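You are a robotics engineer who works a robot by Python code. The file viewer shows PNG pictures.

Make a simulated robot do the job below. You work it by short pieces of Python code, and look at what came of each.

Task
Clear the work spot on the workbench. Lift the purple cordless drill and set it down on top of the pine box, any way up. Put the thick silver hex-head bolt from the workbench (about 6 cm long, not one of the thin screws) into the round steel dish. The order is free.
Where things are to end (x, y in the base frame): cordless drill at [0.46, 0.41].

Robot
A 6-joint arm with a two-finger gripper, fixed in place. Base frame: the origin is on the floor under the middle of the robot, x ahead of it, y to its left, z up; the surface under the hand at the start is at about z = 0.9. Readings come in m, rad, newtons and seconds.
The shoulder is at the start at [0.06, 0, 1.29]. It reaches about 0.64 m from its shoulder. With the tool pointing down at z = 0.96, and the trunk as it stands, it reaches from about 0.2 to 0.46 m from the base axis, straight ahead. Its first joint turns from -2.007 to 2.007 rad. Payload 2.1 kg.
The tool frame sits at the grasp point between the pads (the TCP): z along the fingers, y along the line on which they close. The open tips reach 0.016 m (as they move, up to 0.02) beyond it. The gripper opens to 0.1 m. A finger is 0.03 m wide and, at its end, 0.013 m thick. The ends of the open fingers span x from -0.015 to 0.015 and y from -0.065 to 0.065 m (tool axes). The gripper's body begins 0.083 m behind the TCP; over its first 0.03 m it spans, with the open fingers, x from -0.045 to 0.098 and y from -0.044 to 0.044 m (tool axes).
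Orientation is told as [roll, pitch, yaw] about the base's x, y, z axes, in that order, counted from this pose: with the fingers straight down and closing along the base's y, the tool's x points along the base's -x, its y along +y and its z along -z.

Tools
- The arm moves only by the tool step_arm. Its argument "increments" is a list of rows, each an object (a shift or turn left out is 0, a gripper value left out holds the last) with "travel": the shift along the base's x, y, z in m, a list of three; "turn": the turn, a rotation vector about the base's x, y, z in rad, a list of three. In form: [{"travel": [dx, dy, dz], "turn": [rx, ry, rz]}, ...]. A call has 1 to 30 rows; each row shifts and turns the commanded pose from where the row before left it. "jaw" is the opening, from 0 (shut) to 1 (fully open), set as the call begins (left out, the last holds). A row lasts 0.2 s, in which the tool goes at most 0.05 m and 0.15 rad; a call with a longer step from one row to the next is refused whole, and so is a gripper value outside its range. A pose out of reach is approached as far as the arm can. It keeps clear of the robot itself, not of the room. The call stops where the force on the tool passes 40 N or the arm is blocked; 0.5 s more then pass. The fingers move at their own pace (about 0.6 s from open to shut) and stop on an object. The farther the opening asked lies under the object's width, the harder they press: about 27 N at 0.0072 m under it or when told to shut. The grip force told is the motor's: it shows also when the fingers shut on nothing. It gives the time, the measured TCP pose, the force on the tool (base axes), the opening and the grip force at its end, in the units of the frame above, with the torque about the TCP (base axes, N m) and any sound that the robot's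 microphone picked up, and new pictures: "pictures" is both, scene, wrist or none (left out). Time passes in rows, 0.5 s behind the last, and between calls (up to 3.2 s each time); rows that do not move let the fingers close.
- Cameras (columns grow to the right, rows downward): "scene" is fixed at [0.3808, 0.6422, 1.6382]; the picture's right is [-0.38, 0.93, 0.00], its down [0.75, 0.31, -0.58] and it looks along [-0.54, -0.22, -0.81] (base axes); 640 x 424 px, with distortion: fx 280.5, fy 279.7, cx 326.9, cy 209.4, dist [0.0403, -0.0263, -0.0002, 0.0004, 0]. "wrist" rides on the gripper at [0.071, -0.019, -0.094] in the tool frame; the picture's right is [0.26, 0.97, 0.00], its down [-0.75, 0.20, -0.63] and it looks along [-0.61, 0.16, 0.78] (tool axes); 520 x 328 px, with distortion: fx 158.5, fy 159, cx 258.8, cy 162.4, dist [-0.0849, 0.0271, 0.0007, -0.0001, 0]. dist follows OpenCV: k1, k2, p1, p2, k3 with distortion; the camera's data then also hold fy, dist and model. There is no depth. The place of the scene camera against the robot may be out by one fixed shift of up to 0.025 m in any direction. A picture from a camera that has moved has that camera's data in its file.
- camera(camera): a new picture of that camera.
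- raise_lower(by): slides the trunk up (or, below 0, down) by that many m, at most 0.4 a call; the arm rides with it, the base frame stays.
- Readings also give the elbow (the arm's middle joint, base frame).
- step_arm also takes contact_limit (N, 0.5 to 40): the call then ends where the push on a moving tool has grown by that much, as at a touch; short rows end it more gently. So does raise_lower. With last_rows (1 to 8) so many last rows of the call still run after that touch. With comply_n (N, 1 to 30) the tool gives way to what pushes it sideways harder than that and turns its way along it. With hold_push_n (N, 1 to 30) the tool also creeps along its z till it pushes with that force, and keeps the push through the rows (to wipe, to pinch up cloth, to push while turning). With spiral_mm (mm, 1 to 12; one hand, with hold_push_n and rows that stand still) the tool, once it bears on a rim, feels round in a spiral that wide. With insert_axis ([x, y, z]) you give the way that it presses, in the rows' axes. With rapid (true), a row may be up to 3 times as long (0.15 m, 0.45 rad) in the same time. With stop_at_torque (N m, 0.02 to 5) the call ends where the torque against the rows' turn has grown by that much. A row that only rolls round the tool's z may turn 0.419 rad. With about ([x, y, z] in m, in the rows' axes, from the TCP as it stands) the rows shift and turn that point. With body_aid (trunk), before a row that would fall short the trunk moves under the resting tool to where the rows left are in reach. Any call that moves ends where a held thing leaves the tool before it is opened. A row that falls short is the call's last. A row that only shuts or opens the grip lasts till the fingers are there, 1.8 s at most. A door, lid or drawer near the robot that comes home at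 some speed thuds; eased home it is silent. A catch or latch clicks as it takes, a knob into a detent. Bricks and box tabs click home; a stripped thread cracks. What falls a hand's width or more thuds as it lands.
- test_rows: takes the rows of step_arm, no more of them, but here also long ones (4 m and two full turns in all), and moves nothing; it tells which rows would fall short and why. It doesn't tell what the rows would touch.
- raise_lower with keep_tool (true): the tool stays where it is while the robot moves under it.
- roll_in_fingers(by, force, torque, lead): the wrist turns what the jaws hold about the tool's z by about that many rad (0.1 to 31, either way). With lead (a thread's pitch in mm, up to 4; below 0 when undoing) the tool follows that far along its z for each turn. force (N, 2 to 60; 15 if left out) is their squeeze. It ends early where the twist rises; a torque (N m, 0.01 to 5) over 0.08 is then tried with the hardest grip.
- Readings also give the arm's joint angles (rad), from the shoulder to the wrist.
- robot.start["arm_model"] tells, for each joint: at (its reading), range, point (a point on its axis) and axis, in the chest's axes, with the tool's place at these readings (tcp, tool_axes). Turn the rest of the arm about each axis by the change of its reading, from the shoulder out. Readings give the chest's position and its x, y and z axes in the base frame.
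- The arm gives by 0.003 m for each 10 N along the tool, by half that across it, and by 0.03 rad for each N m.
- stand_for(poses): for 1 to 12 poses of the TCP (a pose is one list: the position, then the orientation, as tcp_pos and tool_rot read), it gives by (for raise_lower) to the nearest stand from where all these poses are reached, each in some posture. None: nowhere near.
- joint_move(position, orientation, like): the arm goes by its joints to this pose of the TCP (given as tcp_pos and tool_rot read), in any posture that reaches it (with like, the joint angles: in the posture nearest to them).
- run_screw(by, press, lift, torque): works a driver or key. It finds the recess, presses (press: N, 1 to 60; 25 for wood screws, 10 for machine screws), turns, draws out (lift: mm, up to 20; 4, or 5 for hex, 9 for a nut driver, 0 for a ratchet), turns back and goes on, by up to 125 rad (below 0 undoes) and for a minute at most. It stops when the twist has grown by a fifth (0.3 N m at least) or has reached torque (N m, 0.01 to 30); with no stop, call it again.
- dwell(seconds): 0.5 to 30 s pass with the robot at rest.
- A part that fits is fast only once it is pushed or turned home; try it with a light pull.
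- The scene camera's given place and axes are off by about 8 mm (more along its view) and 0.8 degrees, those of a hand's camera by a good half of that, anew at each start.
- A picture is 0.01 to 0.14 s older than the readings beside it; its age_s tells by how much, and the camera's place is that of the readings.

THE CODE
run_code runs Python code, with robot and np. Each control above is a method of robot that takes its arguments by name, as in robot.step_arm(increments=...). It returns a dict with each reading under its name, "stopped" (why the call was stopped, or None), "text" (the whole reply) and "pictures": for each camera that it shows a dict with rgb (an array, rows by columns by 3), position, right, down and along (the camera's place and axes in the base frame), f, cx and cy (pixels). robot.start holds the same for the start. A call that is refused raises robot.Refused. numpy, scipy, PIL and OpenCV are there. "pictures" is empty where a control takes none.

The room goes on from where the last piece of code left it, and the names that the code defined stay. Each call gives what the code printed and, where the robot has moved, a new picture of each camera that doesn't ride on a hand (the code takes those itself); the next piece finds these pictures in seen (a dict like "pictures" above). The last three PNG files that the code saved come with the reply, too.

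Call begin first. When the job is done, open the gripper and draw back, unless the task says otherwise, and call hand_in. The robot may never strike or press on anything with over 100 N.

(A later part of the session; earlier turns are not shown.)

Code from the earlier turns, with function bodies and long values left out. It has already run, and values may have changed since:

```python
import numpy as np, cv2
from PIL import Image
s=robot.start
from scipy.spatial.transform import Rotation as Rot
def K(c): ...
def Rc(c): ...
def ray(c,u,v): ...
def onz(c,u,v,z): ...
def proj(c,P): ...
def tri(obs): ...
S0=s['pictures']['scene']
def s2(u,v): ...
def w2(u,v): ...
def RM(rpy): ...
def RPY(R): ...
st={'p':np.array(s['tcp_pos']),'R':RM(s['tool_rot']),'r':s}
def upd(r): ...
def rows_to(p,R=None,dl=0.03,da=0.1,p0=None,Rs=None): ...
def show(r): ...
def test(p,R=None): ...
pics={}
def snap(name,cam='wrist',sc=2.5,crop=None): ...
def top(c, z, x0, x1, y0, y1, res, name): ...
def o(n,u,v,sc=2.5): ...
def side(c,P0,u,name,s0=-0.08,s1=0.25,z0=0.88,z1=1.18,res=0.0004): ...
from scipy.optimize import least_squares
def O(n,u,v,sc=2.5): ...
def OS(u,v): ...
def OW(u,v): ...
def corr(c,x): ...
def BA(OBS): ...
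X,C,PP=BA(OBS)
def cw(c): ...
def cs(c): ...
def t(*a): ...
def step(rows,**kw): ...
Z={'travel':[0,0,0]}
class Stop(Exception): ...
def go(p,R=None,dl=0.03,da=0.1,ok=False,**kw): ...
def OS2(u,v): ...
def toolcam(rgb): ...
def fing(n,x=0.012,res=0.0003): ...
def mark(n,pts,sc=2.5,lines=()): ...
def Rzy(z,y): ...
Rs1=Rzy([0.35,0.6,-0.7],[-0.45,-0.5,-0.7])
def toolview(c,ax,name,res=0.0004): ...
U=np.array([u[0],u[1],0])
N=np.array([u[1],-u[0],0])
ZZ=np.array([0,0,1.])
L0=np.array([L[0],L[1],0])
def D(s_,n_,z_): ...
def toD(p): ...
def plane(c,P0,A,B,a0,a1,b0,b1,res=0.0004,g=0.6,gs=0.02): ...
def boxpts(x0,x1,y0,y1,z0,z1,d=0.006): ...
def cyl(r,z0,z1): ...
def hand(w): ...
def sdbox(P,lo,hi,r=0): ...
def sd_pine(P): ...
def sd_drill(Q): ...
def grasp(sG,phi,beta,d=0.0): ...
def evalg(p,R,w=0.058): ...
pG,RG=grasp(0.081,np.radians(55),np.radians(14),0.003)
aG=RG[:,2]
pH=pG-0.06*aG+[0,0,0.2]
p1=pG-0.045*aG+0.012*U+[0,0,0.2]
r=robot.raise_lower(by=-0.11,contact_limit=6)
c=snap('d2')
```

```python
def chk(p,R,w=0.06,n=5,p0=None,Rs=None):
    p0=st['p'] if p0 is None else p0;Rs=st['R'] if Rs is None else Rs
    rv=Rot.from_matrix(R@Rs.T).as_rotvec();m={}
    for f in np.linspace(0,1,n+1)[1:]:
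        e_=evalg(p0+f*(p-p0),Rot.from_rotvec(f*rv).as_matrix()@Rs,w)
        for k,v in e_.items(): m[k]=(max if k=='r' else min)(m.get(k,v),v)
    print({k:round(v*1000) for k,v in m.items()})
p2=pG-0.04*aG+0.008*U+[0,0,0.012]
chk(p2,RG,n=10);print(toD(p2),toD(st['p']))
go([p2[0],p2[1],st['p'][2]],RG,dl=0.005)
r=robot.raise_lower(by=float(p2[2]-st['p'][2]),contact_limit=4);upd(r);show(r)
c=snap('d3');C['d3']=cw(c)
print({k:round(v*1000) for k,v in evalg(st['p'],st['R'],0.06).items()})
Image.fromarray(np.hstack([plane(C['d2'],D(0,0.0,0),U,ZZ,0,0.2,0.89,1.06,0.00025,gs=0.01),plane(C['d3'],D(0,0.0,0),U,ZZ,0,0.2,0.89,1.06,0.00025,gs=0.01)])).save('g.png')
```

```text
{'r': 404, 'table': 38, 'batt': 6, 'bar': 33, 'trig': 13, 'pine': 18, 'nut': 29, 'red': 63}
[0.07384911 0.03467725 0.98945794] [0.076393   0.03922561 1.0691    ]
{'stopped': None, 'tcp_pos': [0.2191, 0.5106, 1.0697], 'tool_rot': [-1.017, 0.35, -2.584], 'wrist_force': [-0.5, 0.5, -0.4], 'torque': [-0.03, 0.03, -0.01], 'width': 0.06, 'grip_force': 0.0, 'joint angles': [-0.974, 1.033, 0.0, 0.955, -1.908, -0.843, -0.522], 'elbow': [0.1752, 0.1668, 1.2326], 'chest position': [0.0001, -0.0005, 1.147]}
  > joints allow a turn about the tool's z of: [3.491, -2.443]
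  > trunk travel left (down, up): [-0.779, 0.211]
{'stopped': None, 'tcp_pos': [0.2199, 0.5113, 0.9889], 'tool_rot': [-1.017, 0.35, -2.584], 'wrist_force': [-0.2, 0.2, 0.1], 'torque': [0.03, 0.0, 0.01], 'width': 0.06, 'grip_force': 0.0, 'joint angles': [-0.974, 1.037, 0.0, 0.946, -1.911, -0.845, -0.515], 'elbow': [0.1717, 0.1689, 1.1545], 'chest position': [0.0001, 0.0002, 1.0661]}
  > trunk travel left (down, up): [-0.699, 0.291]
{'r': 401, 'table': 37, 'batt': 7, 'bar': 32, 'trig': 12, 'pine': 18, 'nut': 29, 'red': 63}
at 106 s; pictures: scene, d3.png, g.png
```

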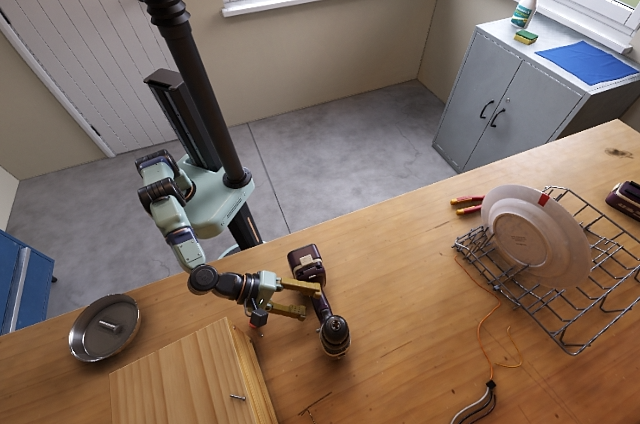

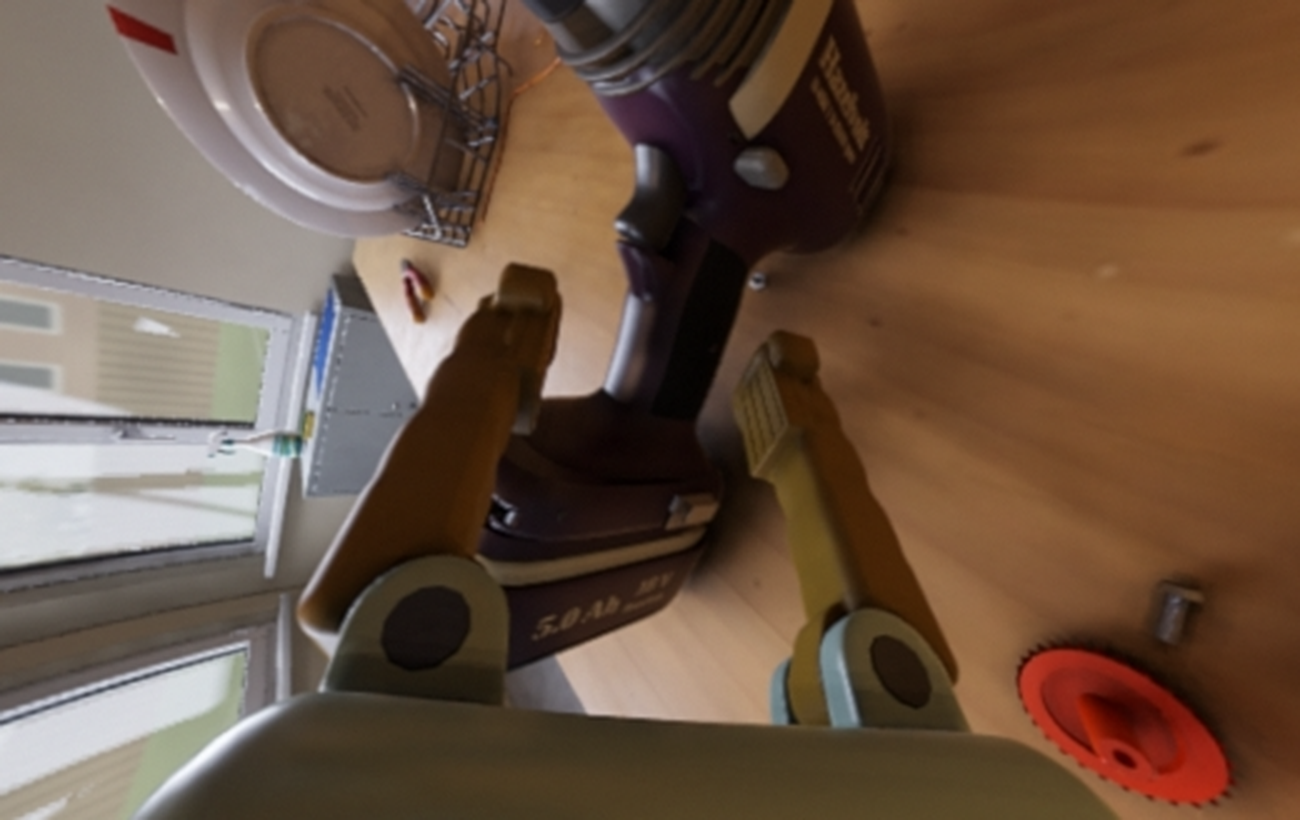

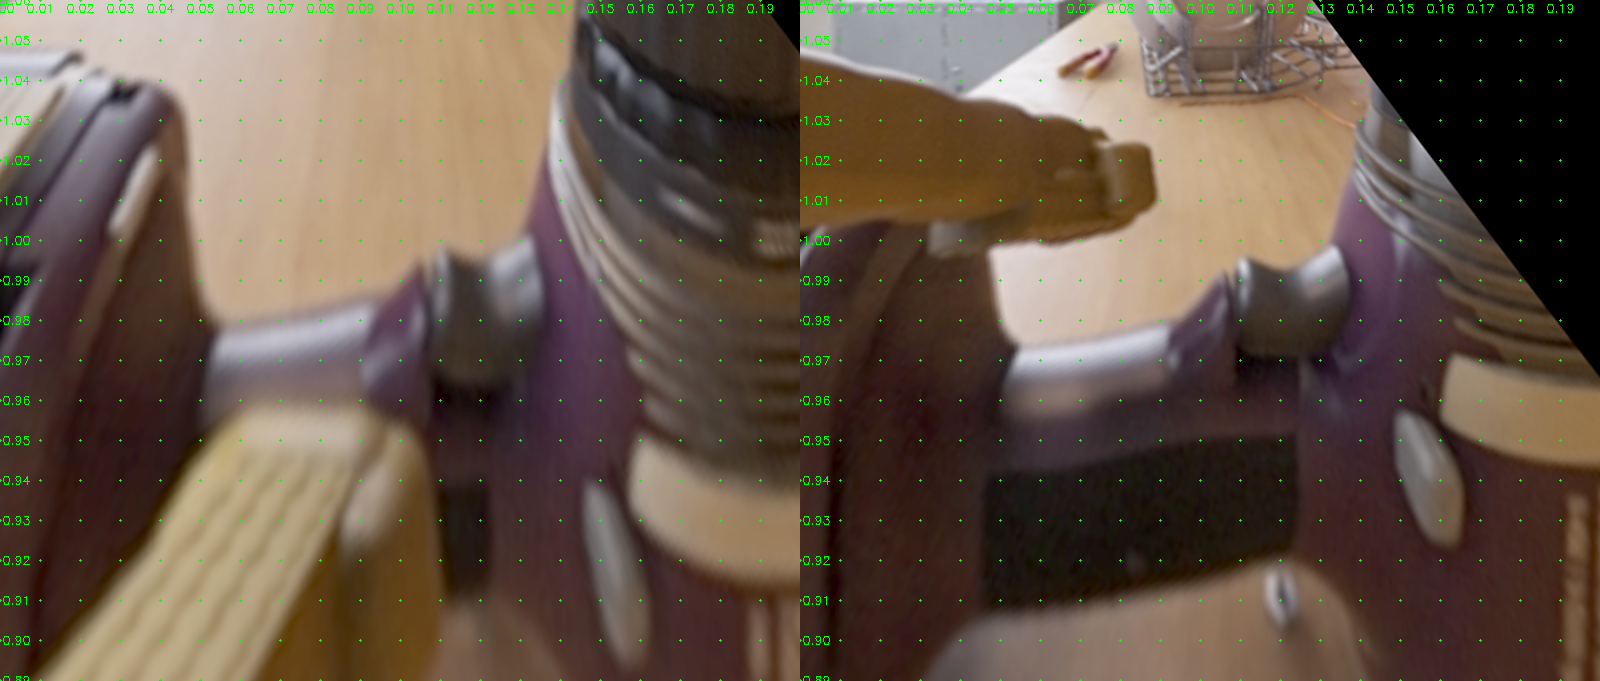

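```python
import PIL.ImageDraw as ID
sil={'d3':(0.9775,0.9115),'d2':(0.983,None),'b1':(0.979,0.932),'v2':(0.986,0.922),'v3':(0.989,0.917)}
lines=[]
for n,(zt_,zb) in sil.items():
    cD=toD(C[n]['position']);print(n,cD.round(3))
    # view direction projected along the handle axis
    for z,sg in((zt_,1),(zb,-1)):
        if z is None: continue
        d=cD-np.array([0.08,0,z]);d=d-d[0]*np.array([1,0,np.tan(np.radians(9))]);nn=np.array([-d[2],d[1]]);nn/=np.linalg.norm(nn)
        lines.append((n,sg*nn,np.array([0,z])))
cD=toD(C['S']['position']);print(cD)
for nn_,sg in((-0.0175,-1),(0.018,1)):
    d=cD-np.array([0.08,nn_,0.958]);nn=np.array([d[2],-d[1]]);nn/=np.linalg.norm(nn);lines.append(('S',sg*nn,np.array([nn_,0.958])))
def f(x): return [m@x[:2]+np.hypot(x[2]*m[0],x[3]*m[1])-m@p for n,m,p in lines]
sol=least_squares(f,[0,0.955,0.017,0.023]);print(sol.x.round(4),[(l[0],round(r_*1000,1)) for l,r_ in zip(lines,f(sol.x))])
for n,m,p in lines[:2]: print(m,m@(p-np.array([0,0.955])))
```

```text
d3 [0.097 0.113 1.072]
d2 [0.1   0.118 1.151]
b1 [-0.083  0.376  1.076]
v2 [-0.043  0.283  1.285]
v3 [-0.043  0.222  1.266]
[0.28135878 0.05218893 1.62944113]
[0.0011 0.9547 0.0182 0.0224] [('d3', np.float64(2.4)), ('d3', np.float64(-4.6)), ('d2', np.float64(2.3)), ('b1', np.float64(-1.4)), ('b1', np.float64(1.5)), ('v2', np.float64(-1.5)), ('v2', np.float64(1.2)), ('v3', np.float64(-1.6)), ('v3', np.float64(0.9)), ('S', np.float64(-0.6)), ('S', np.float64(1.4))]
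[-0.62870072  0.77764735] 0.017497065363403497
[ 0.81181265 -0.58391799] 0.025400432512340417
at 106 s; pictures: none, as the robot has not moved
```

```python
sl=np.radians(10);hv=np.cos(sl)*U+np.sin(sl)*ZZ;fv=-np.sin(sl)*U+np.cos(sl)*ZZ
pG,RG=grasp(0.082,np.radians(56),np.radians(13.5),0.002);pG=pG+[0,0,-0.001];aG=RG[:,2]
pa=pG-0.025*aG+0.005*U
chk(pa,RG);chk(pG,RG,p0=pa,Rs=RG)
test(pG,RG)
go(pa,RG,dl=0.004,da=0.01,contact_limit=3)
c=snap('d4');C['d4']=cw(c)
go(pG,RG,dl=0.003,da=0.01,contact_limit=3,ok=True)
c=snap('d5');C['d5']=cw(c)
print(toD(st['p']),toD(pG))
```

```text
{'r': 414, 'table': 17, 'batt': 4, 'bar': 24, 'trig': 3, 'pine': 20, 'nut': 14, 'red': 53}
{'r': 422, 'table': 4, 'batt': 3, 'bar': 20, 'trig': 4, 'pine': 24, 'nut': 12, 'red': 53}
every row is in reach
{'stopped': None, 'tcp_pos': [0.2144, 0.5221, 0.9672], 'tool_rot': [-1.022, 0.3, -2.567], 'wrist_force': [-0.2, -0.9, -0.7], 'torque': [-0.01, 0.01, -0.02], 'width': 0.06, 'grip_force': 0.1, 'joint angles': [-0.99, 1.197, 0.0, 0.719, -1.97, -0.897, -0.389], 'elbow': [0.1802, 0.1766, 1.119], 'chest position': [0.0001, 0.0003, 1.0661]}
  > joints allow a turn about the tool's z of: [3.316, -2.618]
  > trunk travel left (down, up): [-0.699, 0.291]
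{'stopped': None, 'tcp_pos': [0.2014, 0.5372, 0.9569], 'tool_rot': [-1.029, 0.302, -2.568], 'wrist_force': [0.2, 0.6, 0.3], 'torque': [-0.01, 0.0, 0.02], 'width': 0.06, 'grip_force': 0.1, 'joint angles': [-1.033, 1.316, 0.0, 0.536, -2.009, -0.885, -0.298], 'elbow': [0.1719, 0.1873, 1.0923], 'chest position': [0.0001, 0.0002, 1.0661]}
  > joints allow a turn about the tool's z of: [3.316, -2.618]
  > trunk travel left (down, up): [-0.699, 0.291]
[0.07939101 0.00298679 0.9569    ] [0.08135136 0.00211226 0.95634254]
at 109 s; pictures: scene, d4.png, d5.png
```

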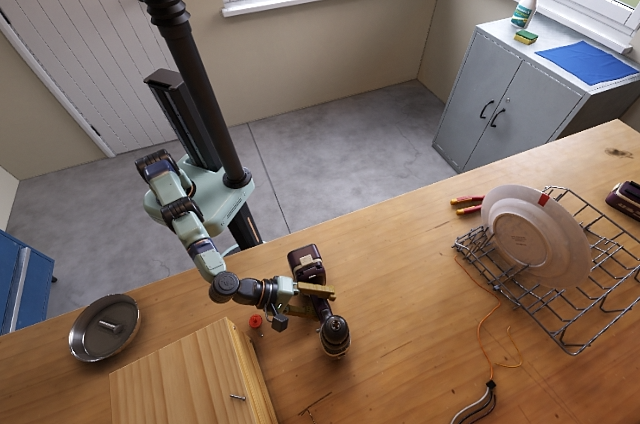

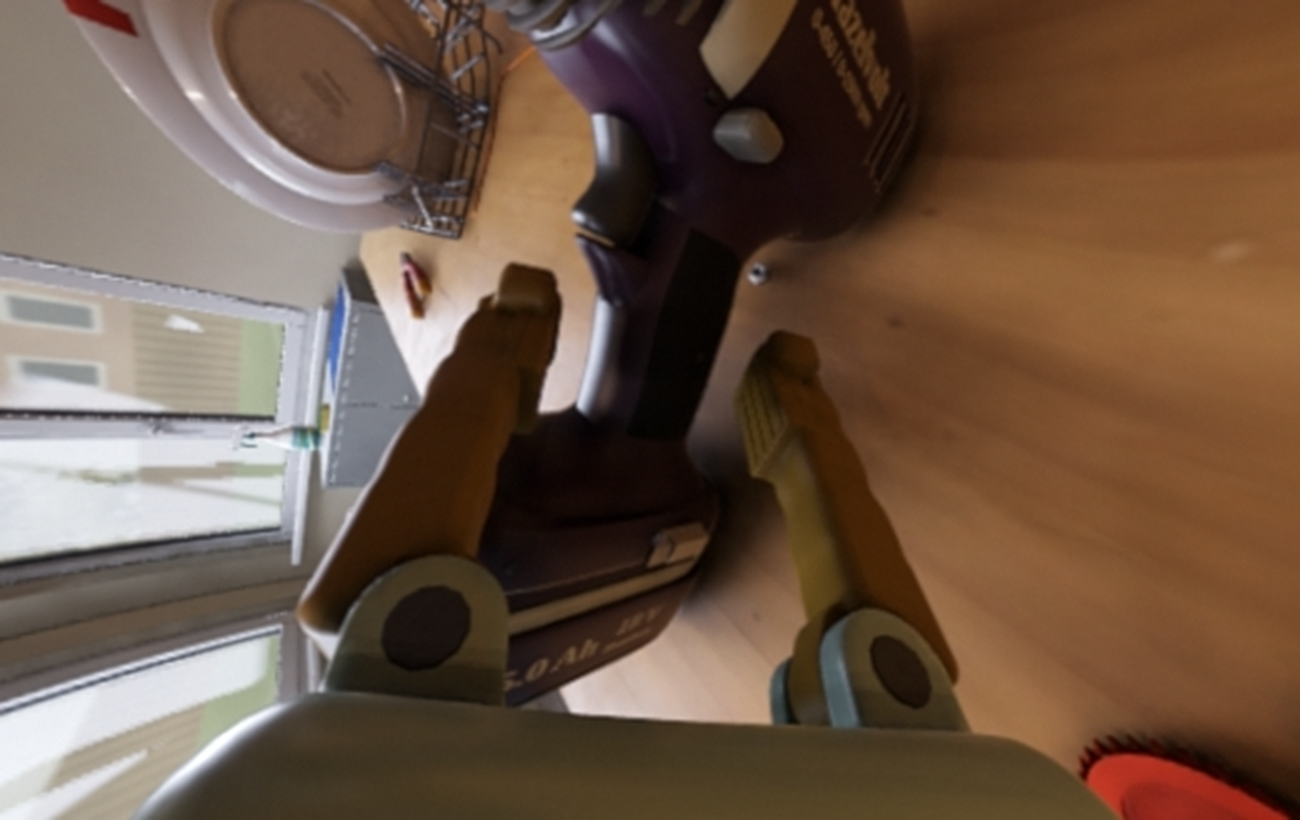

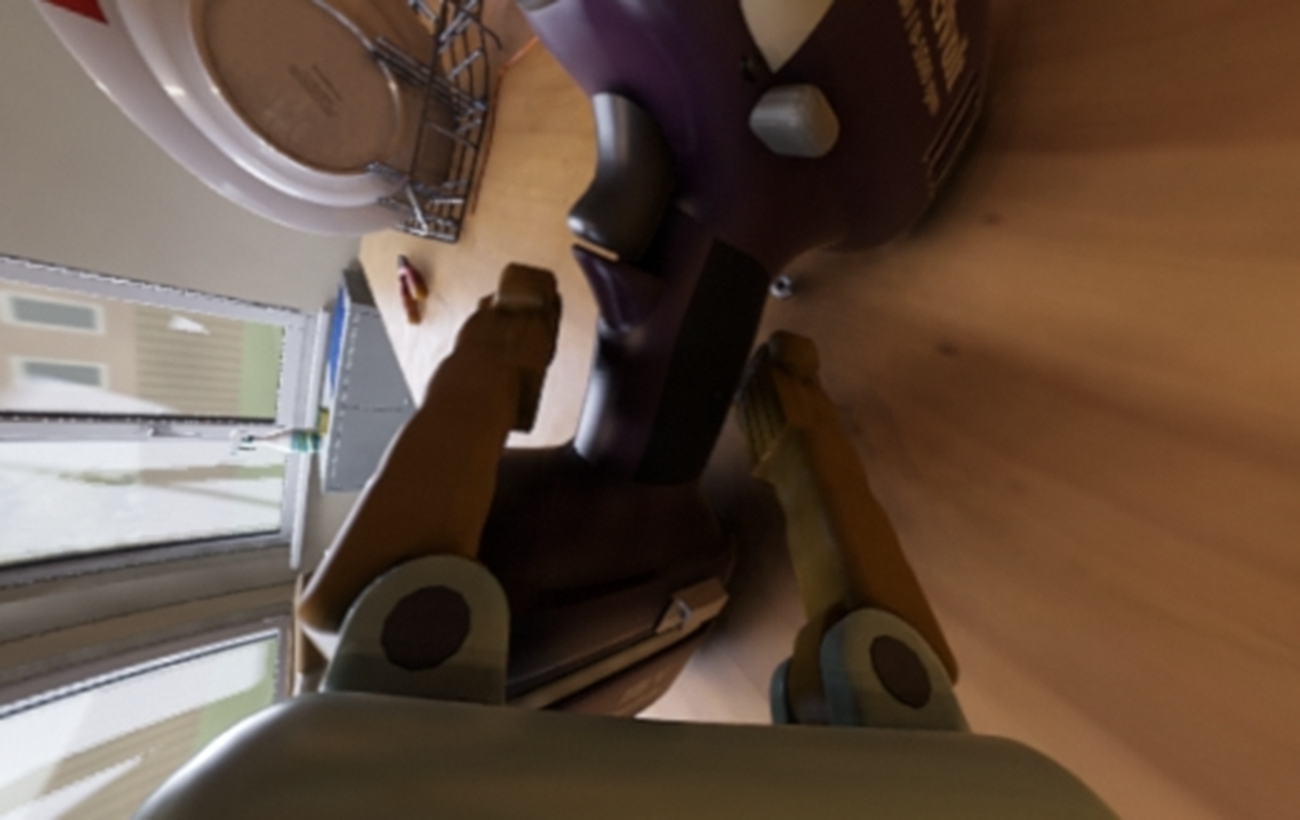

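```python
step([{'travel':(0.001*RG[:,1]).tolist()}]+[Z]*3,jaw=0.5)
step([Z]*5,jaw=0.45)
c=snap('d6');C['d6']=cw(c)
step([Z]*6,jaw=0.0)
c=snap('d7');C['d7']=cw(c)
```

```text
{'stopped': None, 'tcp_pos': [0.201, 0.5383, 0.9546], 'tool_rot': [-1.03, 0.303, -2.575], 'wrist_force': [0.5, -0.1, 0.3], 'torque': [-0.01, 0.0, -0.01], 'width': 0.05, 'grip_force': 0.1, 'joint angles': [-1.035, 1.297, 0.0, 0.581, -1.99, -0.866, -0.325], 'elbow': [0.1718, 0.1907, 1.0959], 'chest position': [0.0001, 0.0002, 1.0661]}
  > mean force: [-0.23, -0.03, -0.04]
  > joints allow a turn about the tool's z of: [3.316, -2.618]
  > trunk travel left (down, up): [-0.699, 0.291]
{'stopped': None, 'tcp_pos': [0.2027, 0.5395, 0.955], 'tool_rot': [-1.028, 0.3, -2.577], 'wrist_force': [0.2, -1.2, -1.7], 'torque': [-0.06, 0.01, -0.04], 'width': 0.0456, 'grip_force': 1.8, 'joint angles': [-1.035, 1.307, 0.0, 0.562, -1.998, -0.869, -0.309], 'elbow': [0.1746, 0.1881, 1.0977], 'chest position': [0.0004, 0.0003, 1.0661]}
  > mean force: [0.34, -0.54, -1.21]
  > joints allow a turn about the tool's z of: [3.316, -2.618]
  > trunk travel left (down, up): [-0.699, 0.291]
{'stopped': None, 'tcp_pos': [0.2016, 0.5386, 0.9544], 'tool_rot': [-1.031, 0.298, -2.571], 'wrist_force': [1.3, -1.5, -3.3], 'torque': [-0.11, -0.09, -0.01], 'width': 0.0424, 'grip_force': 26.6, 'joint angles': [-1.033, 1.302, 0.0, 0.574, -1.99, -0.871, -0.325], 'elbow': [0.1698, 0.1853, 1.0958], 'chest position': [0.0012, 0.0019, 1.0666]}
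  > mean force: [1.09, -0.85, -1.76]
  > joints allow a turn about the tool's z of: [3.316, -2.618]
  > trunk travel left (down, up): [-0.699, 0.291]
at 114 s; pictures: scene, d6.png, d7.png
```

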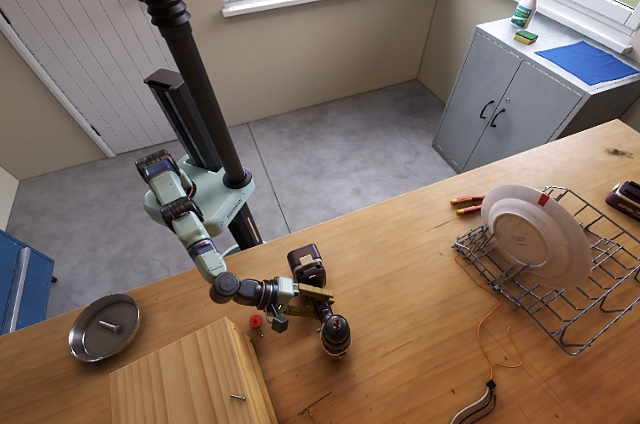

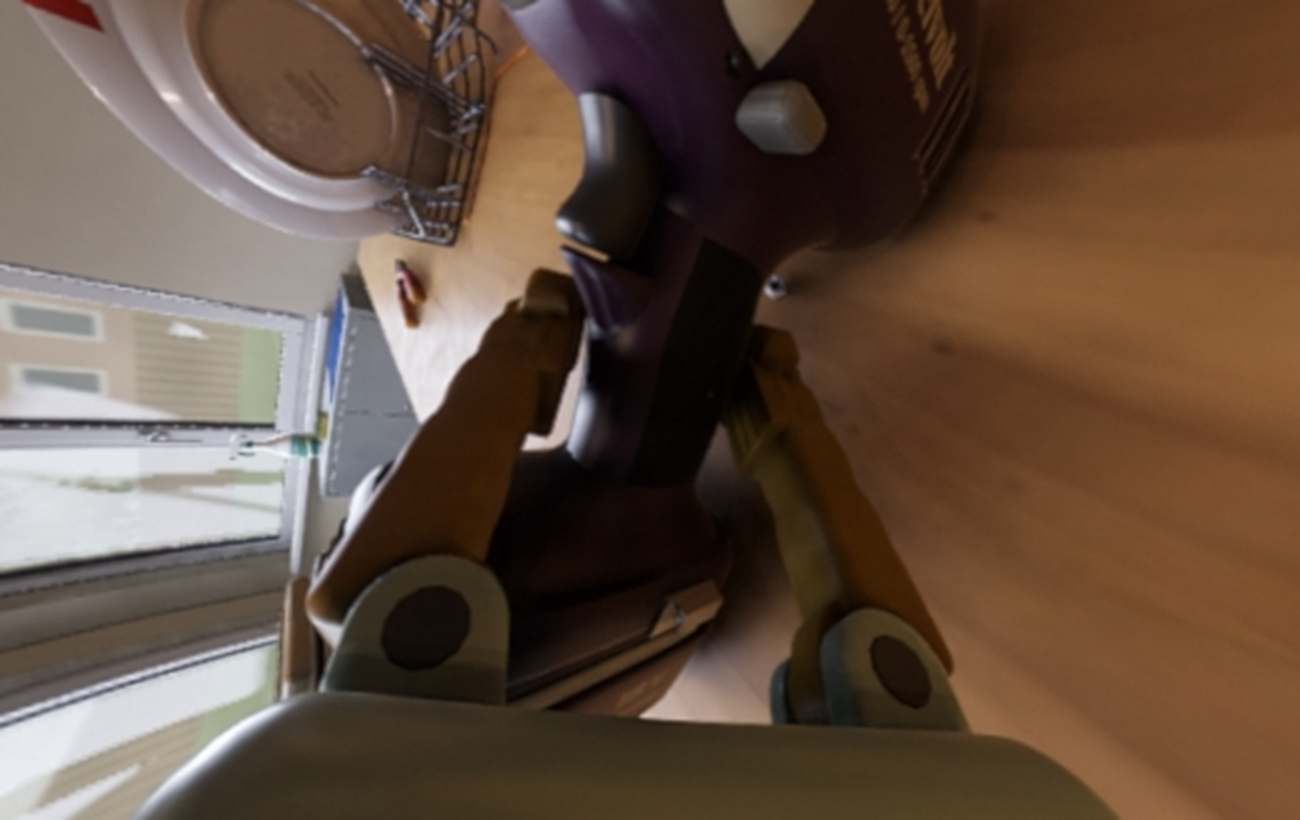

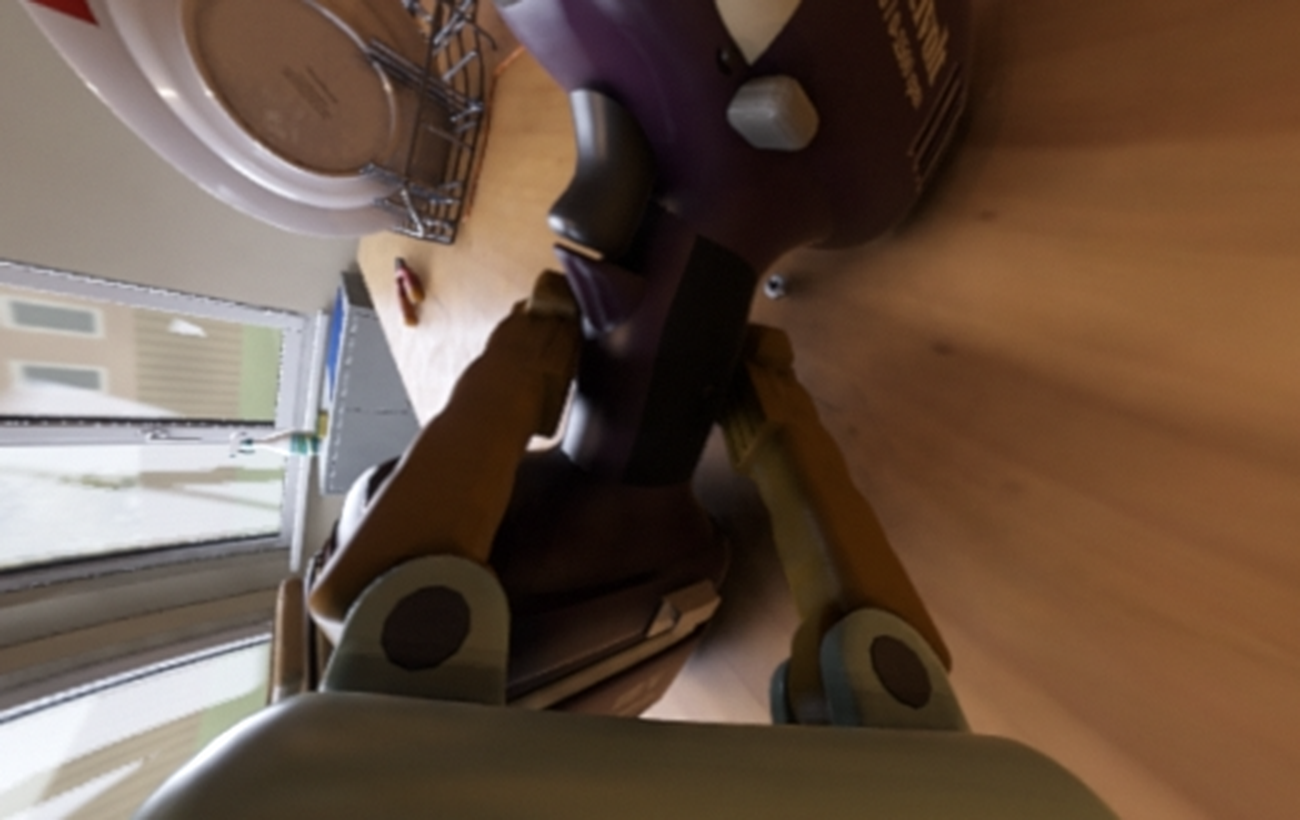

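```python
Pgr=st['p'].copy();Rgr=st['R'].copy()
r=robot.raise_lower(by=0.008,contact_limit=35);upd(r);show(r)
r=robot.raise_lower(by=0.012,contact_limit=35);upd(r);show(r)
c=snap('d8');C['d8']=cw(c)
r=robot.dwell(seconds=3);upd(r);show(r)
c=snap('d9');C['d9']=cw(c)
```

```text
{'stopped': None, 'tcp_pos': [0.2065, 0.5585, 0.9544], 'tool_rot': [-1.013, 0.288, -2.562], 'wrist_force': [-0.9, -2.6, -10.4], 'torque': [0.08, -0.04, -0.05], 'width': 0.0424, 'grip_force': 26.7, 'joint angles': [-1.007, 1.194, 0.0, 0.768, -1.913, -0.866, -0.454], 'elbow': [0.1748, 0.1784, 1.1266], 'chest position': [0.0014, 0.0363, 1.0739]}
  > trunk travel left (down, up): [-0.707, 0.283]
  > the hand was carried 0.019 m aside
{'stopped': None, 'tcp_pos': [0.2025, 0.5407, 0.9717], 'tool_rot': [-1.011, 0.275, -2.552], 'wrist_force': [0.0, 0.5, -18.2], 'torque': [0.07, -0.11, -0.03], 'width': 0.042, 'grip_force': 25.8, 'joint angles': [-0.997, 1.108, 0.0, 0.923, -1.871, -0.867, -0.529], 'elbow': [0.1697, 0.1748, 1.1521], 'chest position': [0.0004, 0.0306, 1.0867]}
  > trunk travel left (down, up): [-0.719, 0.271]
  > the hand was carried 0.017 m aside
{'stopped': None, 'tcp_pos': [0.2051, 0.5444, 0.9762], 'tool_rot': [-1.021, 0.293, -2.558], 'wrist_force': [0.2, 0.0, -18.9], 'torque': [0.04, -0.11, 0.03], 'width': 0.042, 'grip_force': 26.0, 'joint angles': [-0.998, 1.11, 0.0, 0.913, -1.857, -0.86, -0.543], 'elbow': [0.1742, 0.1747, 1.1536], 'chest position': [0.0005, 0.0309, 1.0868]}
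  > mean force: [-0.08, 0.11, -18.68]
  > trunk travel left (down, up): [-0.719, 0.271]
at 120 s; pictures: scene, d8.png, d9.png
```

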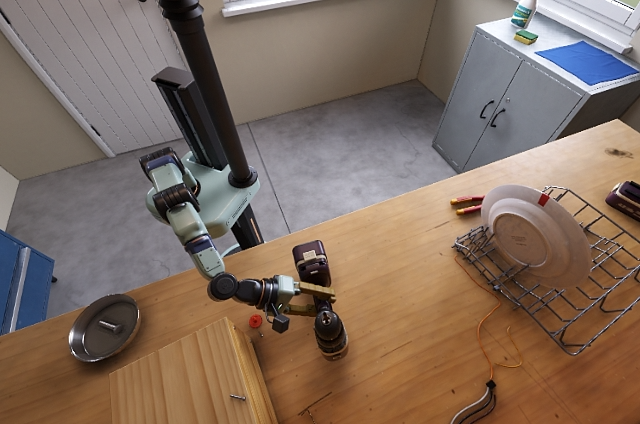

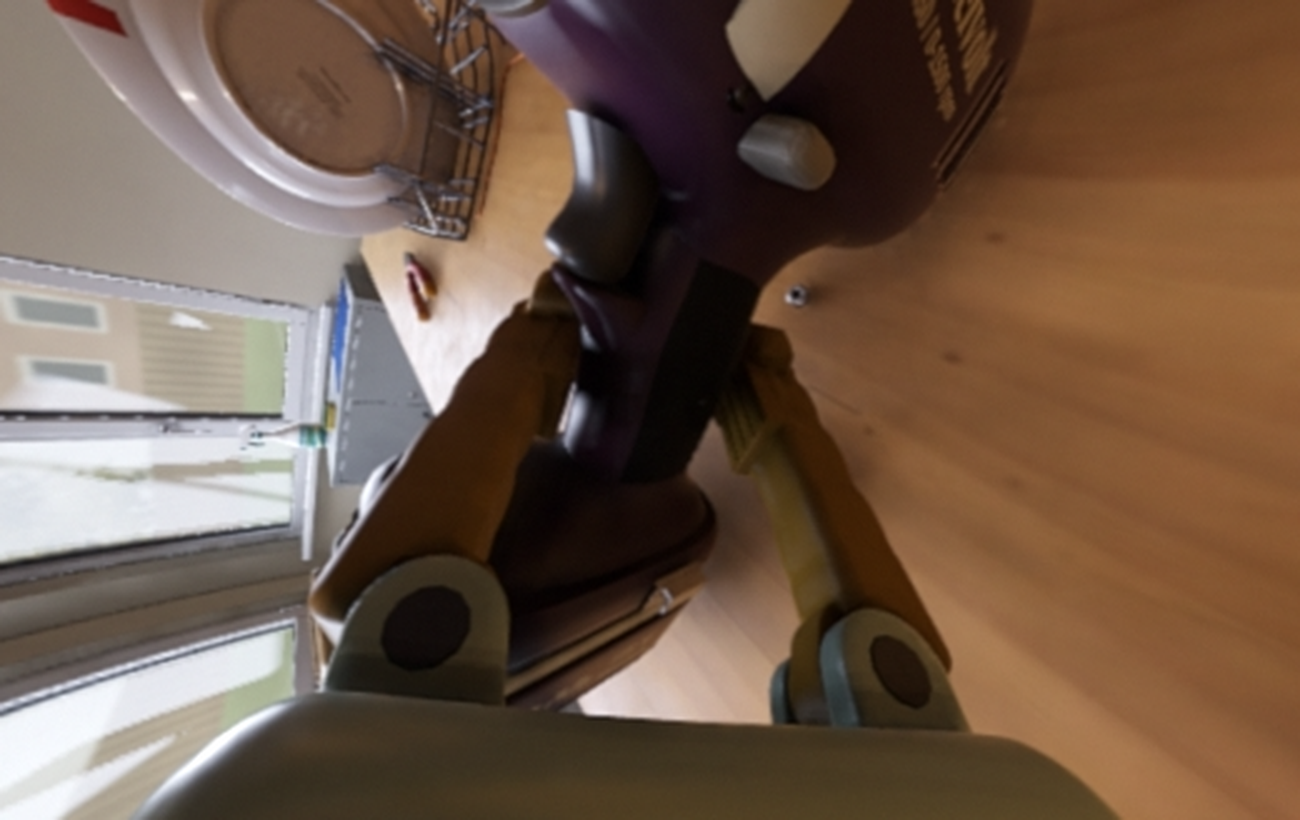

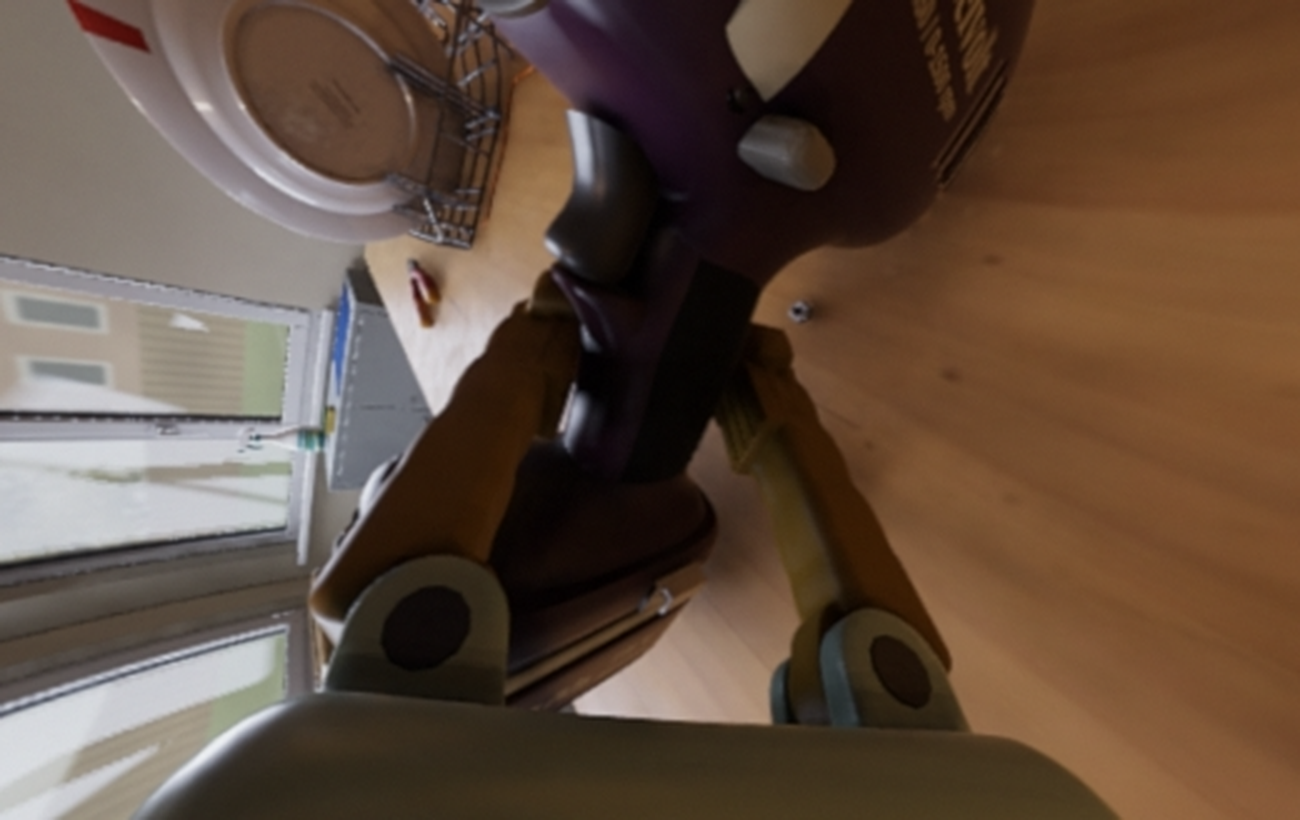

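```python
print(st['r']['text'])
c=robot.camera(camera='scene')['pictures']['scene'];pics['S3']=c;C['S3']=cs(c)
def crop(c,x0,x1,y0,y1,k,g=0.7): return np.array(Image.fromarray((255*(c['rgb'][y0:y1,x0:x1]/255.)**g).astype(np.uint8)).resize(((x1-x0)*k,(y1-y0)*k),Image.LANCZOS))
Image.fromarray(np.hstack([crop(S0,200,370,220,380,5),crop(c,200,370,220,380,5)])).save('g.png')
```

```text
time_s: 119.9
tcp_pos: [0.2051, 0.5444, 0.9762]
tool_rot: [-1.021, 0.293, -2.558]
wrist_force: [0.2, 0.0, -18.9]
mean force: [-0.08, 0.11, -18.68]
torque: [0.04, -0.11, 0.03]
width: 0.042
grip_force: 26.0
joint angles: [-0.998, 1.11, 0.0, 0.913, -1.857, -0.86, -0.543]
elbow: [0.1742, 0.1747, 1.1536]
trunk travel left (down, up): [-0.719, 0.271]
chest position: [0.0005, 0.0309, 1.0868]
chest axes: [[1.0, 0.0, -0.0013], [0.0, 0.9996, -0.028], [0.0013, 0.028, 0.9996]]
at 120 s; pictures: g.png
```

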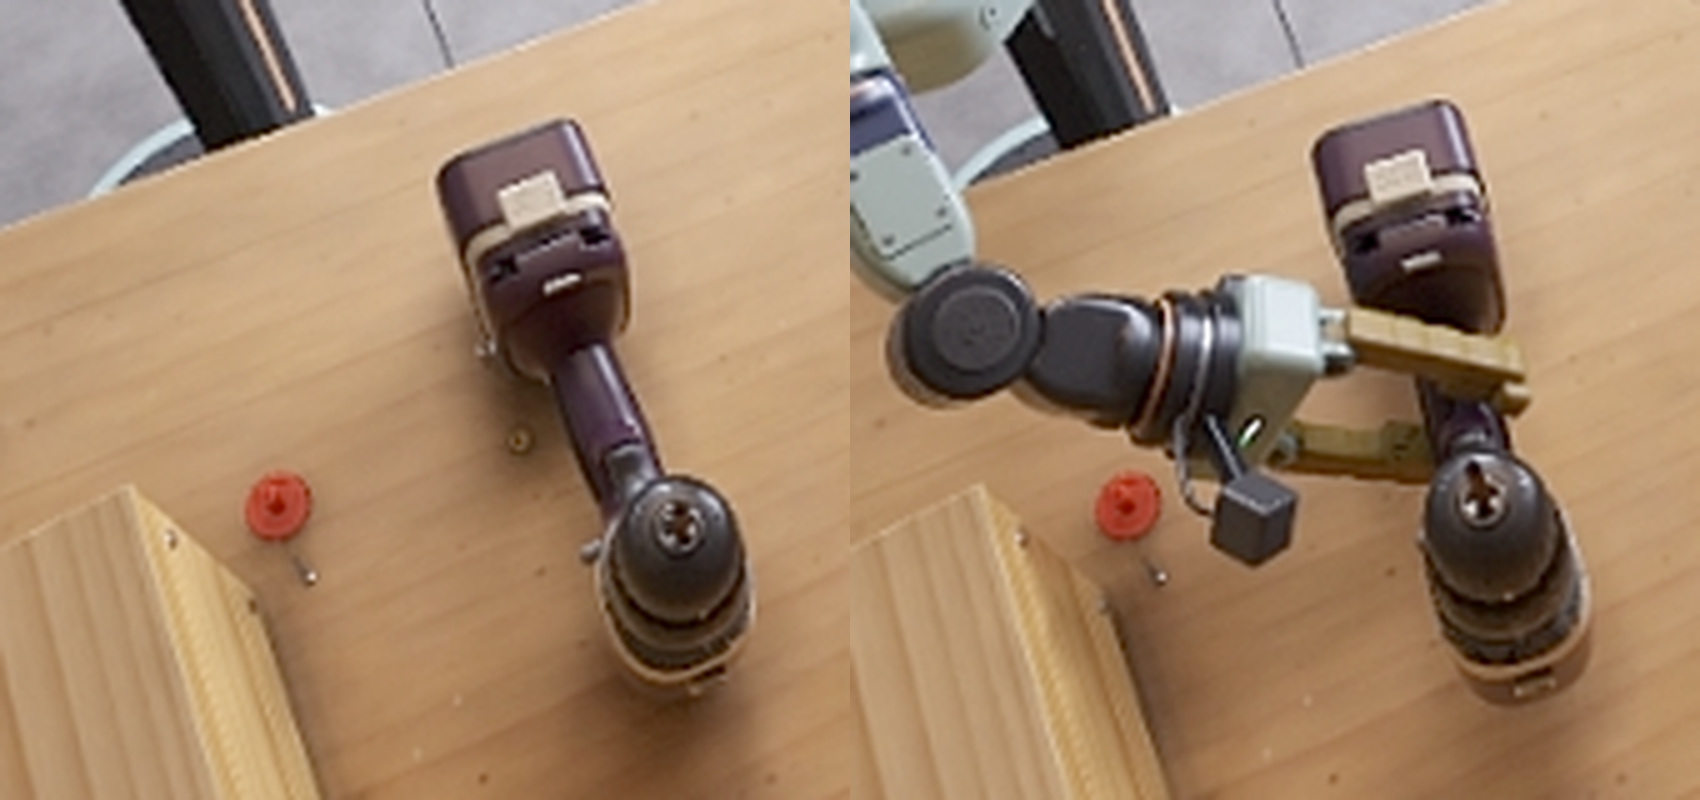

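```python
def OC(n,u,v,off=0): return (n,200+(u-off+.5)/5-.5,220+(v+.5)/5-.5)
FE={
'band':[O('d2',829,249),O('d3',748,139),O('d4',728,99),O('d5',773,69)],
'hole':[O('d4',713,97),O('d5',750,68),O('d3',737,140)][:2],
'rub1':[O('d3',712,239),O('d4',691,229),O('d5',716,239)],
'rub2':[O('d3',654,414),O('d4',628,434),O('d5',635,483)],
'trig':[O('d2',750,248),O('d3',636,146),O('d4',593,115),O('d5',594,96)],
'led':[O('d2',645,433),OC('S',562,284)],
'h1':[O('d2',658,486),OC('S',505,266)],
'latch':[O('d2',595,500),O('d1',728,456),OC('S',533,198)],
'chuck':[O('d1',809,152),OC('S',679,525),O('v1',565,533),O('v5',546,601)],
'bit':[O('d1',776,91),O('v1',558,571),O('v5',538,648)],
}
M={}
for k,v in FE.items():
    p,e_=t(*v);M[k]=p;print(k,toD(p).round(4),e_)
G0=D(0.08,0.001,0.955)
def fit(obs,R_init=np.eye(3),p_init=None):
    p_init=G0 if p_init is None else p_init
    def f(x):
        R=Rot.from_rotvec(x[3:]).as_matrix()@R_init;res=[]
        for k,(n,a,b) in obs: res+=list(proj(C[n],R@(M[k]-G0)+p_init+x[:3])[0]-[a,b])
        return res
    sol=least_squares(f,np.zeros(6),x_scale=0.01,loss='soft_l1');x=sol.x
    print('res',np.round(np.linalg.norm(np.reshape(f(x),(-1,2)),axis=1),1))
    return Rot.from_rotvec(x[3:]).as_matrix()@R_init,p_init+x[:3]
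ob=[('band',O('d9',766,101)),('hole',O('d9',738,98)),('rub1',O('d9',699,261)),('rub2',O('d9',622,481)),('trig',O('d9',568,111)),
('latch',OC('S3',1398,176,850)),('led',OC('S3',1421,261,850)),('h1',OC('S3',1366,243,850)),('chuck',OC('S3',1482,497,850)),('bit',OC('S3',1476,463,850))]
Rdr,pdr=fit(ob);rv=Rot.from_matrix(Rdr).as_rotvec();print('turn about U,N,Z deg',np.degrees([rv@U,rv@N,rv[2]]),toD(pdr),toD(st['p']))
Rin=st['R'].T@Rdr;pin=st['R'].T@(pdr-st['p']);print(pin)
print('in-hand change',np.degrees(Rot.from_matrix(Rin@Rgr).as_rotvec()))
# battery underside plane
print('under',[toD(t(*v)[0]) for v in ([O('v5',571,308),O('v1',665,265),OW(678,150)],[O('v5',629,319),O('v1',705,290),OW(700,162)],[O('v5',621,370),O('v1',715,330),OW(662,182)],[O('v5',556,357),O('v1',668,300),OW(644,165)])])
```

```text
band [0.1451 0.027  0.9837] [0.001, 0.0005, 0.0003, 0.0008]
hole [0.1452 0.0238 0.9852] [0.0002, 0.0002]
rub1 [0.1201 0.0163 0.9686] [0.0004, 0.0002, 0.0002]
rub2 [0.056  0.0205 0.9633] [0.0008, 0.0006, 0.0003]
trig [ 0.1339 -0.0015  0.9978] [0.0016, 0.0003, 0.0008, 0.0008]
led [ 3.4500e-02 -5.0000e-04  1.0112e+00] [0.0005, 0.0005]
h1 [0.0176 0.0209 1.0118] [0.0005, 0.0005]
latch [-4.7000e-03 -5.0000e-04  1.0236e+00] [0.0011, 0.0016, 0.001]
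chuck [1.7090e-01 4.0000e-04 1.1016e+00] [0.0036, 0.0009, 0.0027, 0.0004]
bit [1.7380e-01 3.0000e-04 1.1405e+00] [0.004, 0.0023, 0.0022]
res [2.5 1.5 1.4 1.5 0.6 0.5 0.6 0.8 0.1 0.9]
turn about U,N,Z deg [ 3.29176251  4.41349362 -6.3168833 ] [ 0.08401009 -0.00392986  0.976383  ] [8.70709456e-02 4.27783181e-04 9.76200000e-01]
[-0.0036158  -0.00302521  0.00248303]
in-hand change [2.43190402 8.85405218 0.72454046]
under [array([-0.06997761,  0.02067258,  1.002     ]), array([-0.0462847 , -0.02427835,  0.9649    ]), array([-0.04114348, -0.00679728,  1.0096    ]), array([-0.05507392,  0.03203612,  1.0151    ])]
at 120 s; pictures: none, as the robot has not moved
```

```python
tl=np.radians(0.8);Um=np.cos(tl)*U-np.sin(tl)*ZZ;Zm=np.sin(tl)*U+np.cos(tl)*ZZ
def Rup(psi):
    f_=np.array([np.cos(np.radians(psi)),np.sin(np.radians(psi)),0]);return np.c_[ZZ,np.cross(ZZ,f_),f_]@np.c_[Um,N,Zm].T
DP=np.vstack([boxpts(-.04,.046,-.037,.039,.9,1.03,0.012),boxpts(.14,.208,-.03,.03,.9,1.1,0.012),boxpts(.17,.177,-.003,.003,1.1,1.146,0.012)])
DPw=L0+DP[:,:1]*U+DP[:,1:2]*N+DP[:,2:]*ZZ-G0
def tool_for(pd,Rd_): R=Rd_@Rin.T;return np.array(pd)-R@pin,R
def evalc(p,R):
    F,B=hand(0.043);A=np.vstack([F,B])@R.T+p;Dd=DPw@(R@Rin).T+p+R@pin;W=p-0.22*R[:,2]
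    S_=np.array([0.06,0,st['r']['chest position'][2]]);arm=S_+np.linspace(0,1,20)[:,None]*(W-S_)
    return dict(r=np.linalg.norm(W-S_),hz=A[:,2].min()-0.9,dz=Dd[:,2].min()-0.9,hpine=sd_pine(A).min(),dpine=sd_pine(Dd).min(),apine=sd_pine(arm).min()-0.04,darm=np.min(np.linalg.norm(Dd[:,None,:2]-arm[None,:,:2],axis=2))-0.04)
def chkc(way,n=8):
    p0,Rs=st['p'],st['R'];rows=[]
    for p,R in way:
        rv=Rot.from_matrix(R@Rs.T).as_rotvec();m={}
        for f_ in np.linspace(0,1,n+1)[1:]:
            for k,v in evalc(p0+f_*(p-p0),Rot.from_rotvec(f_*rv).as_matrix()@Rs).items(): m[k]=(max if k=='r' else min)(m.get(k,v),v)
        print(p.round(3),R[:,2].round(2),{k:round(v*1000) for k,v in m.items()})
        rows.append({'travel':(p-p0).tolist(),'turn':rv.tolist()});p0,Rs=p,R
    print(robot.test_rows(increments=rows)['text'])
way=[(st['p']+np.array([-0.025,-0.025,0.045]),st['R']),tool_for([0.16,0.49,1.075],Rup(218)),tool_for([0.2,0.46,1.245],Rup(212)),tool_for([0.46,0.41,1.24],Rup(180)),tool_for([0.46,0.41,1.212],Rup(180))]
chkc(way)
```

```text
[0.18  0.519 1.021] [-0.34  0.79 -0.5 ] {'r': 426, 'hz': 37, 'dz': 16, 'hpine': 20, 'dpine': 124, 'apine': 25, 'darm': 106}
[0.163 0.487 1.079] [-0.05  0.98  0.19] {'r': 375, 'hz': 84, 'dz': 21, 'hpine': 71, 'dpine': 128, 'apine': 87, 'darm': 105}
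[0.202 0.457 1.249] [0.05 0.98 0.19] {'r': 299, 'hz': 112, 'dz': 75, 'hpine': 102, 'dpine': 83, 'apine': 167, 'darm': 111}
[0.46  0.406 1.244] [0.56 0.8  0.19] {'r': 377, 'hz': 256, 'dz': 219, 'hpine': 87, 'dpine': 28, 'apine': 133, 'darm': 111}
[0.46  0.406 1.216] [0.56 0.8  0.19] {'r': 376, 'hz': 228, 'dz': 191, 'hpine': 60, 'dpine': 0, 'apine': 116, 'darm': 111}
would fall short: row 2, 3 (row 2: joint 6 at its end (1 is at the shoulder); short by 0.006 m and 0.122 rad; another posture of the arm reaches the last pose; with body_aid the robot looks for a place from which the rows are in reach)
at 120 s; pictures: scene
```

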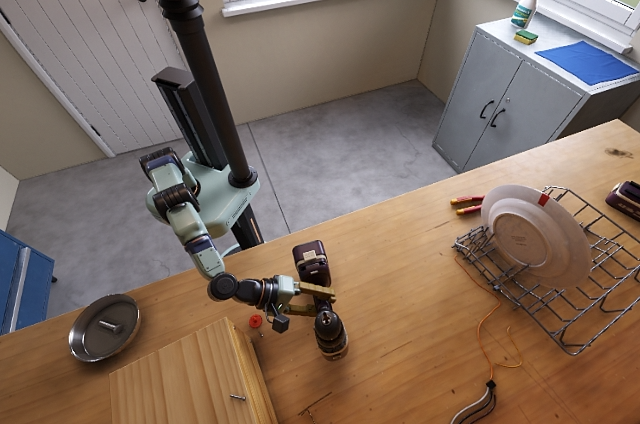

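```python
am=s['arm_model'];AT=np.array(am['at']);AX=np.array(am['axis']);PT=np.array(am['point'])
def FK(q):
    R=np.eye(3);t_=np.zeros(3)
    for i in range(7):
        if i==2: continue
        Ri=Rot.from_rotvec(AX[i]/np.linalg.norm(AX[i])*(q[i]-AT[i])).as_matrix()
        t_=t_+R@(PT[i]-Ri@PT[i]);R=R@Ri
    return R@np.array(am['tcp'])+t_,R@np.array(am['tool_axes']).T
def IK(p,R,q0,ch,CA=np.eye(3)):
    idx=[0,1,3,4,5,6]
    def f(x):
        q=np.zeros(7);q[idx]=x;pp,RR=FK(q);return np.r_[(CA@pp+ch-p)*5,Rot.from_matrix(CA@RR@R.T).as_rotvec()]
    sol=least_squares(f,np.array(q0)[idx]);q=np.zeros(7);q[idx]=sol.x;return q,np.linalg.norm(sol.fun)
def path(way,ch=None,n=4):
    q=np.array(st['r']['joint angles']);p0,Rs=st['p'],st['R']
    ch=np.array([0,0,st['r']['chest position'][2]]) if ch is None else np.array(ch)
    for p,R in way:
        rv=Rot.from_matrix(R@Rs.T).as_rotvec()
        for f_ in np.linspace(0,1,n+1)[1:]:
            q,e_=IK(p0+f_*(p-p0),Rot.from_rotvec(f_*rv).as_matrix()@Rs,q,ch);print('  ',q[[0,1,3,4,5,6]].round(2),round(e_,3))
        print('--');p0,Rs=p,R
path(way)
for psi in(170,180,190,200,210):
    p,R=tool_for([0.46,0.41,1.212],Rup(psi))
    for cz in(1.087,1.2):
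        q,e_=IK(p,R,[-0.7,0.7,0,1.2,-0.4,-0.8,-2.7],np.array([0,0,cz]));print(psi,cz,q[[0,1,3,4,5,6]].round(2),round(e_,3))
```

```text
[-1.04  1.31  0.48 -2.06 -0.92 -0.22] 0.0
   [-1.04  1.17  0.72 -1.99 -0.87 -0.33] 0.0
   [-1.05  1.07  0.87 -1.95 -0.85 -0.39] 0.0
   [-1.05  0.99  0.98 -1.93 -0.83 -0.42] 0.0
--
   [-1.1   0.77  1.46 -1.35 -0.64 -1.32] 0.0
   [-1.15  0.71  1.73 -0.77 -0.77 -2.18] 0.0
   [-1.17  0.74  1.86 -0.5  -1.07 -2.74] 0.0
   [-1.17  0.85  1.87 -0.45 -1.37 -3.12] 0.0
--
   [-1.15  0.68  1.93 -0.46 -1.28 -3.07] 0.0
   [-1.12  0.52  1.95 -0.48 -1.15 -3.  ] 0.0
   [-1.1   0.38  1.92 -0.52 -1.01 -2.91] 0.0
   [-1.07  0.27  1.86 -0.59 -0.86 -2.8 ] 0.0
--
   [-0.95  0.32  1.79 -0.58 -0.84 -2.8 ] 0.0
   [-0.85  0.4   1.68 -0.56 -0.79 -2.81] 0.0
   [-0.76  0.51  1.5  -0.52 -0.71 -2.82] 0.0
   [-0.69  0.67  1.24 -0.49 -0.58 -2.83] 0.0
--
   [-0.69  0.67  1.26 -0.47 -0.61 -2.85] 0.0
   [-0.69  0.68  1.28 -0.45 -0.64 -2.88] 0.0
   [-0.69  0.69  1.3  -0.44 -0.66 -2.9 ] 0.0
   [-0.69  0.7   1.31 -0.42 -0.69 -2.91] 0.0
--
170 1.087 [-0.8   0.68  1.36  0.02 -0.66 -3.32] 0.0
170 1.2 [-0.8   0.95  1.45  0.01 -1.02 -3.31] 0.0
180 1.087 [-0.69  0.7   1.31 -0.42 -0.69 -2.91] 0.0
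180 1.2 [-0.69  0.97  1.4  -0.31 -1.02 -3.08] 0.0
190 1.087 [-0.6   0.79  1.16 -0.81 -0.77 -2.55] 0.0
190 1.2 [-0.6   1.04  1.26 -0.62 -1.04 -2.84] 0.0
200 1.087 [-0.52  0.95  0.85 -1.12 -0.89 -2.19] 0.0
200 1.2 [-0.52  1.17  0.98 -0.92 -1.07 -2.55] 0.0
210 1.087 [-0.47  1.23  0.28 -1.38 -0.98 -1.79] 0.048
210 1.2 [-0.47  1.49  0.28 -1.24 -1.07 -2.07] 0.018
at 120 s; pictures: none, as the robot has not moved
```

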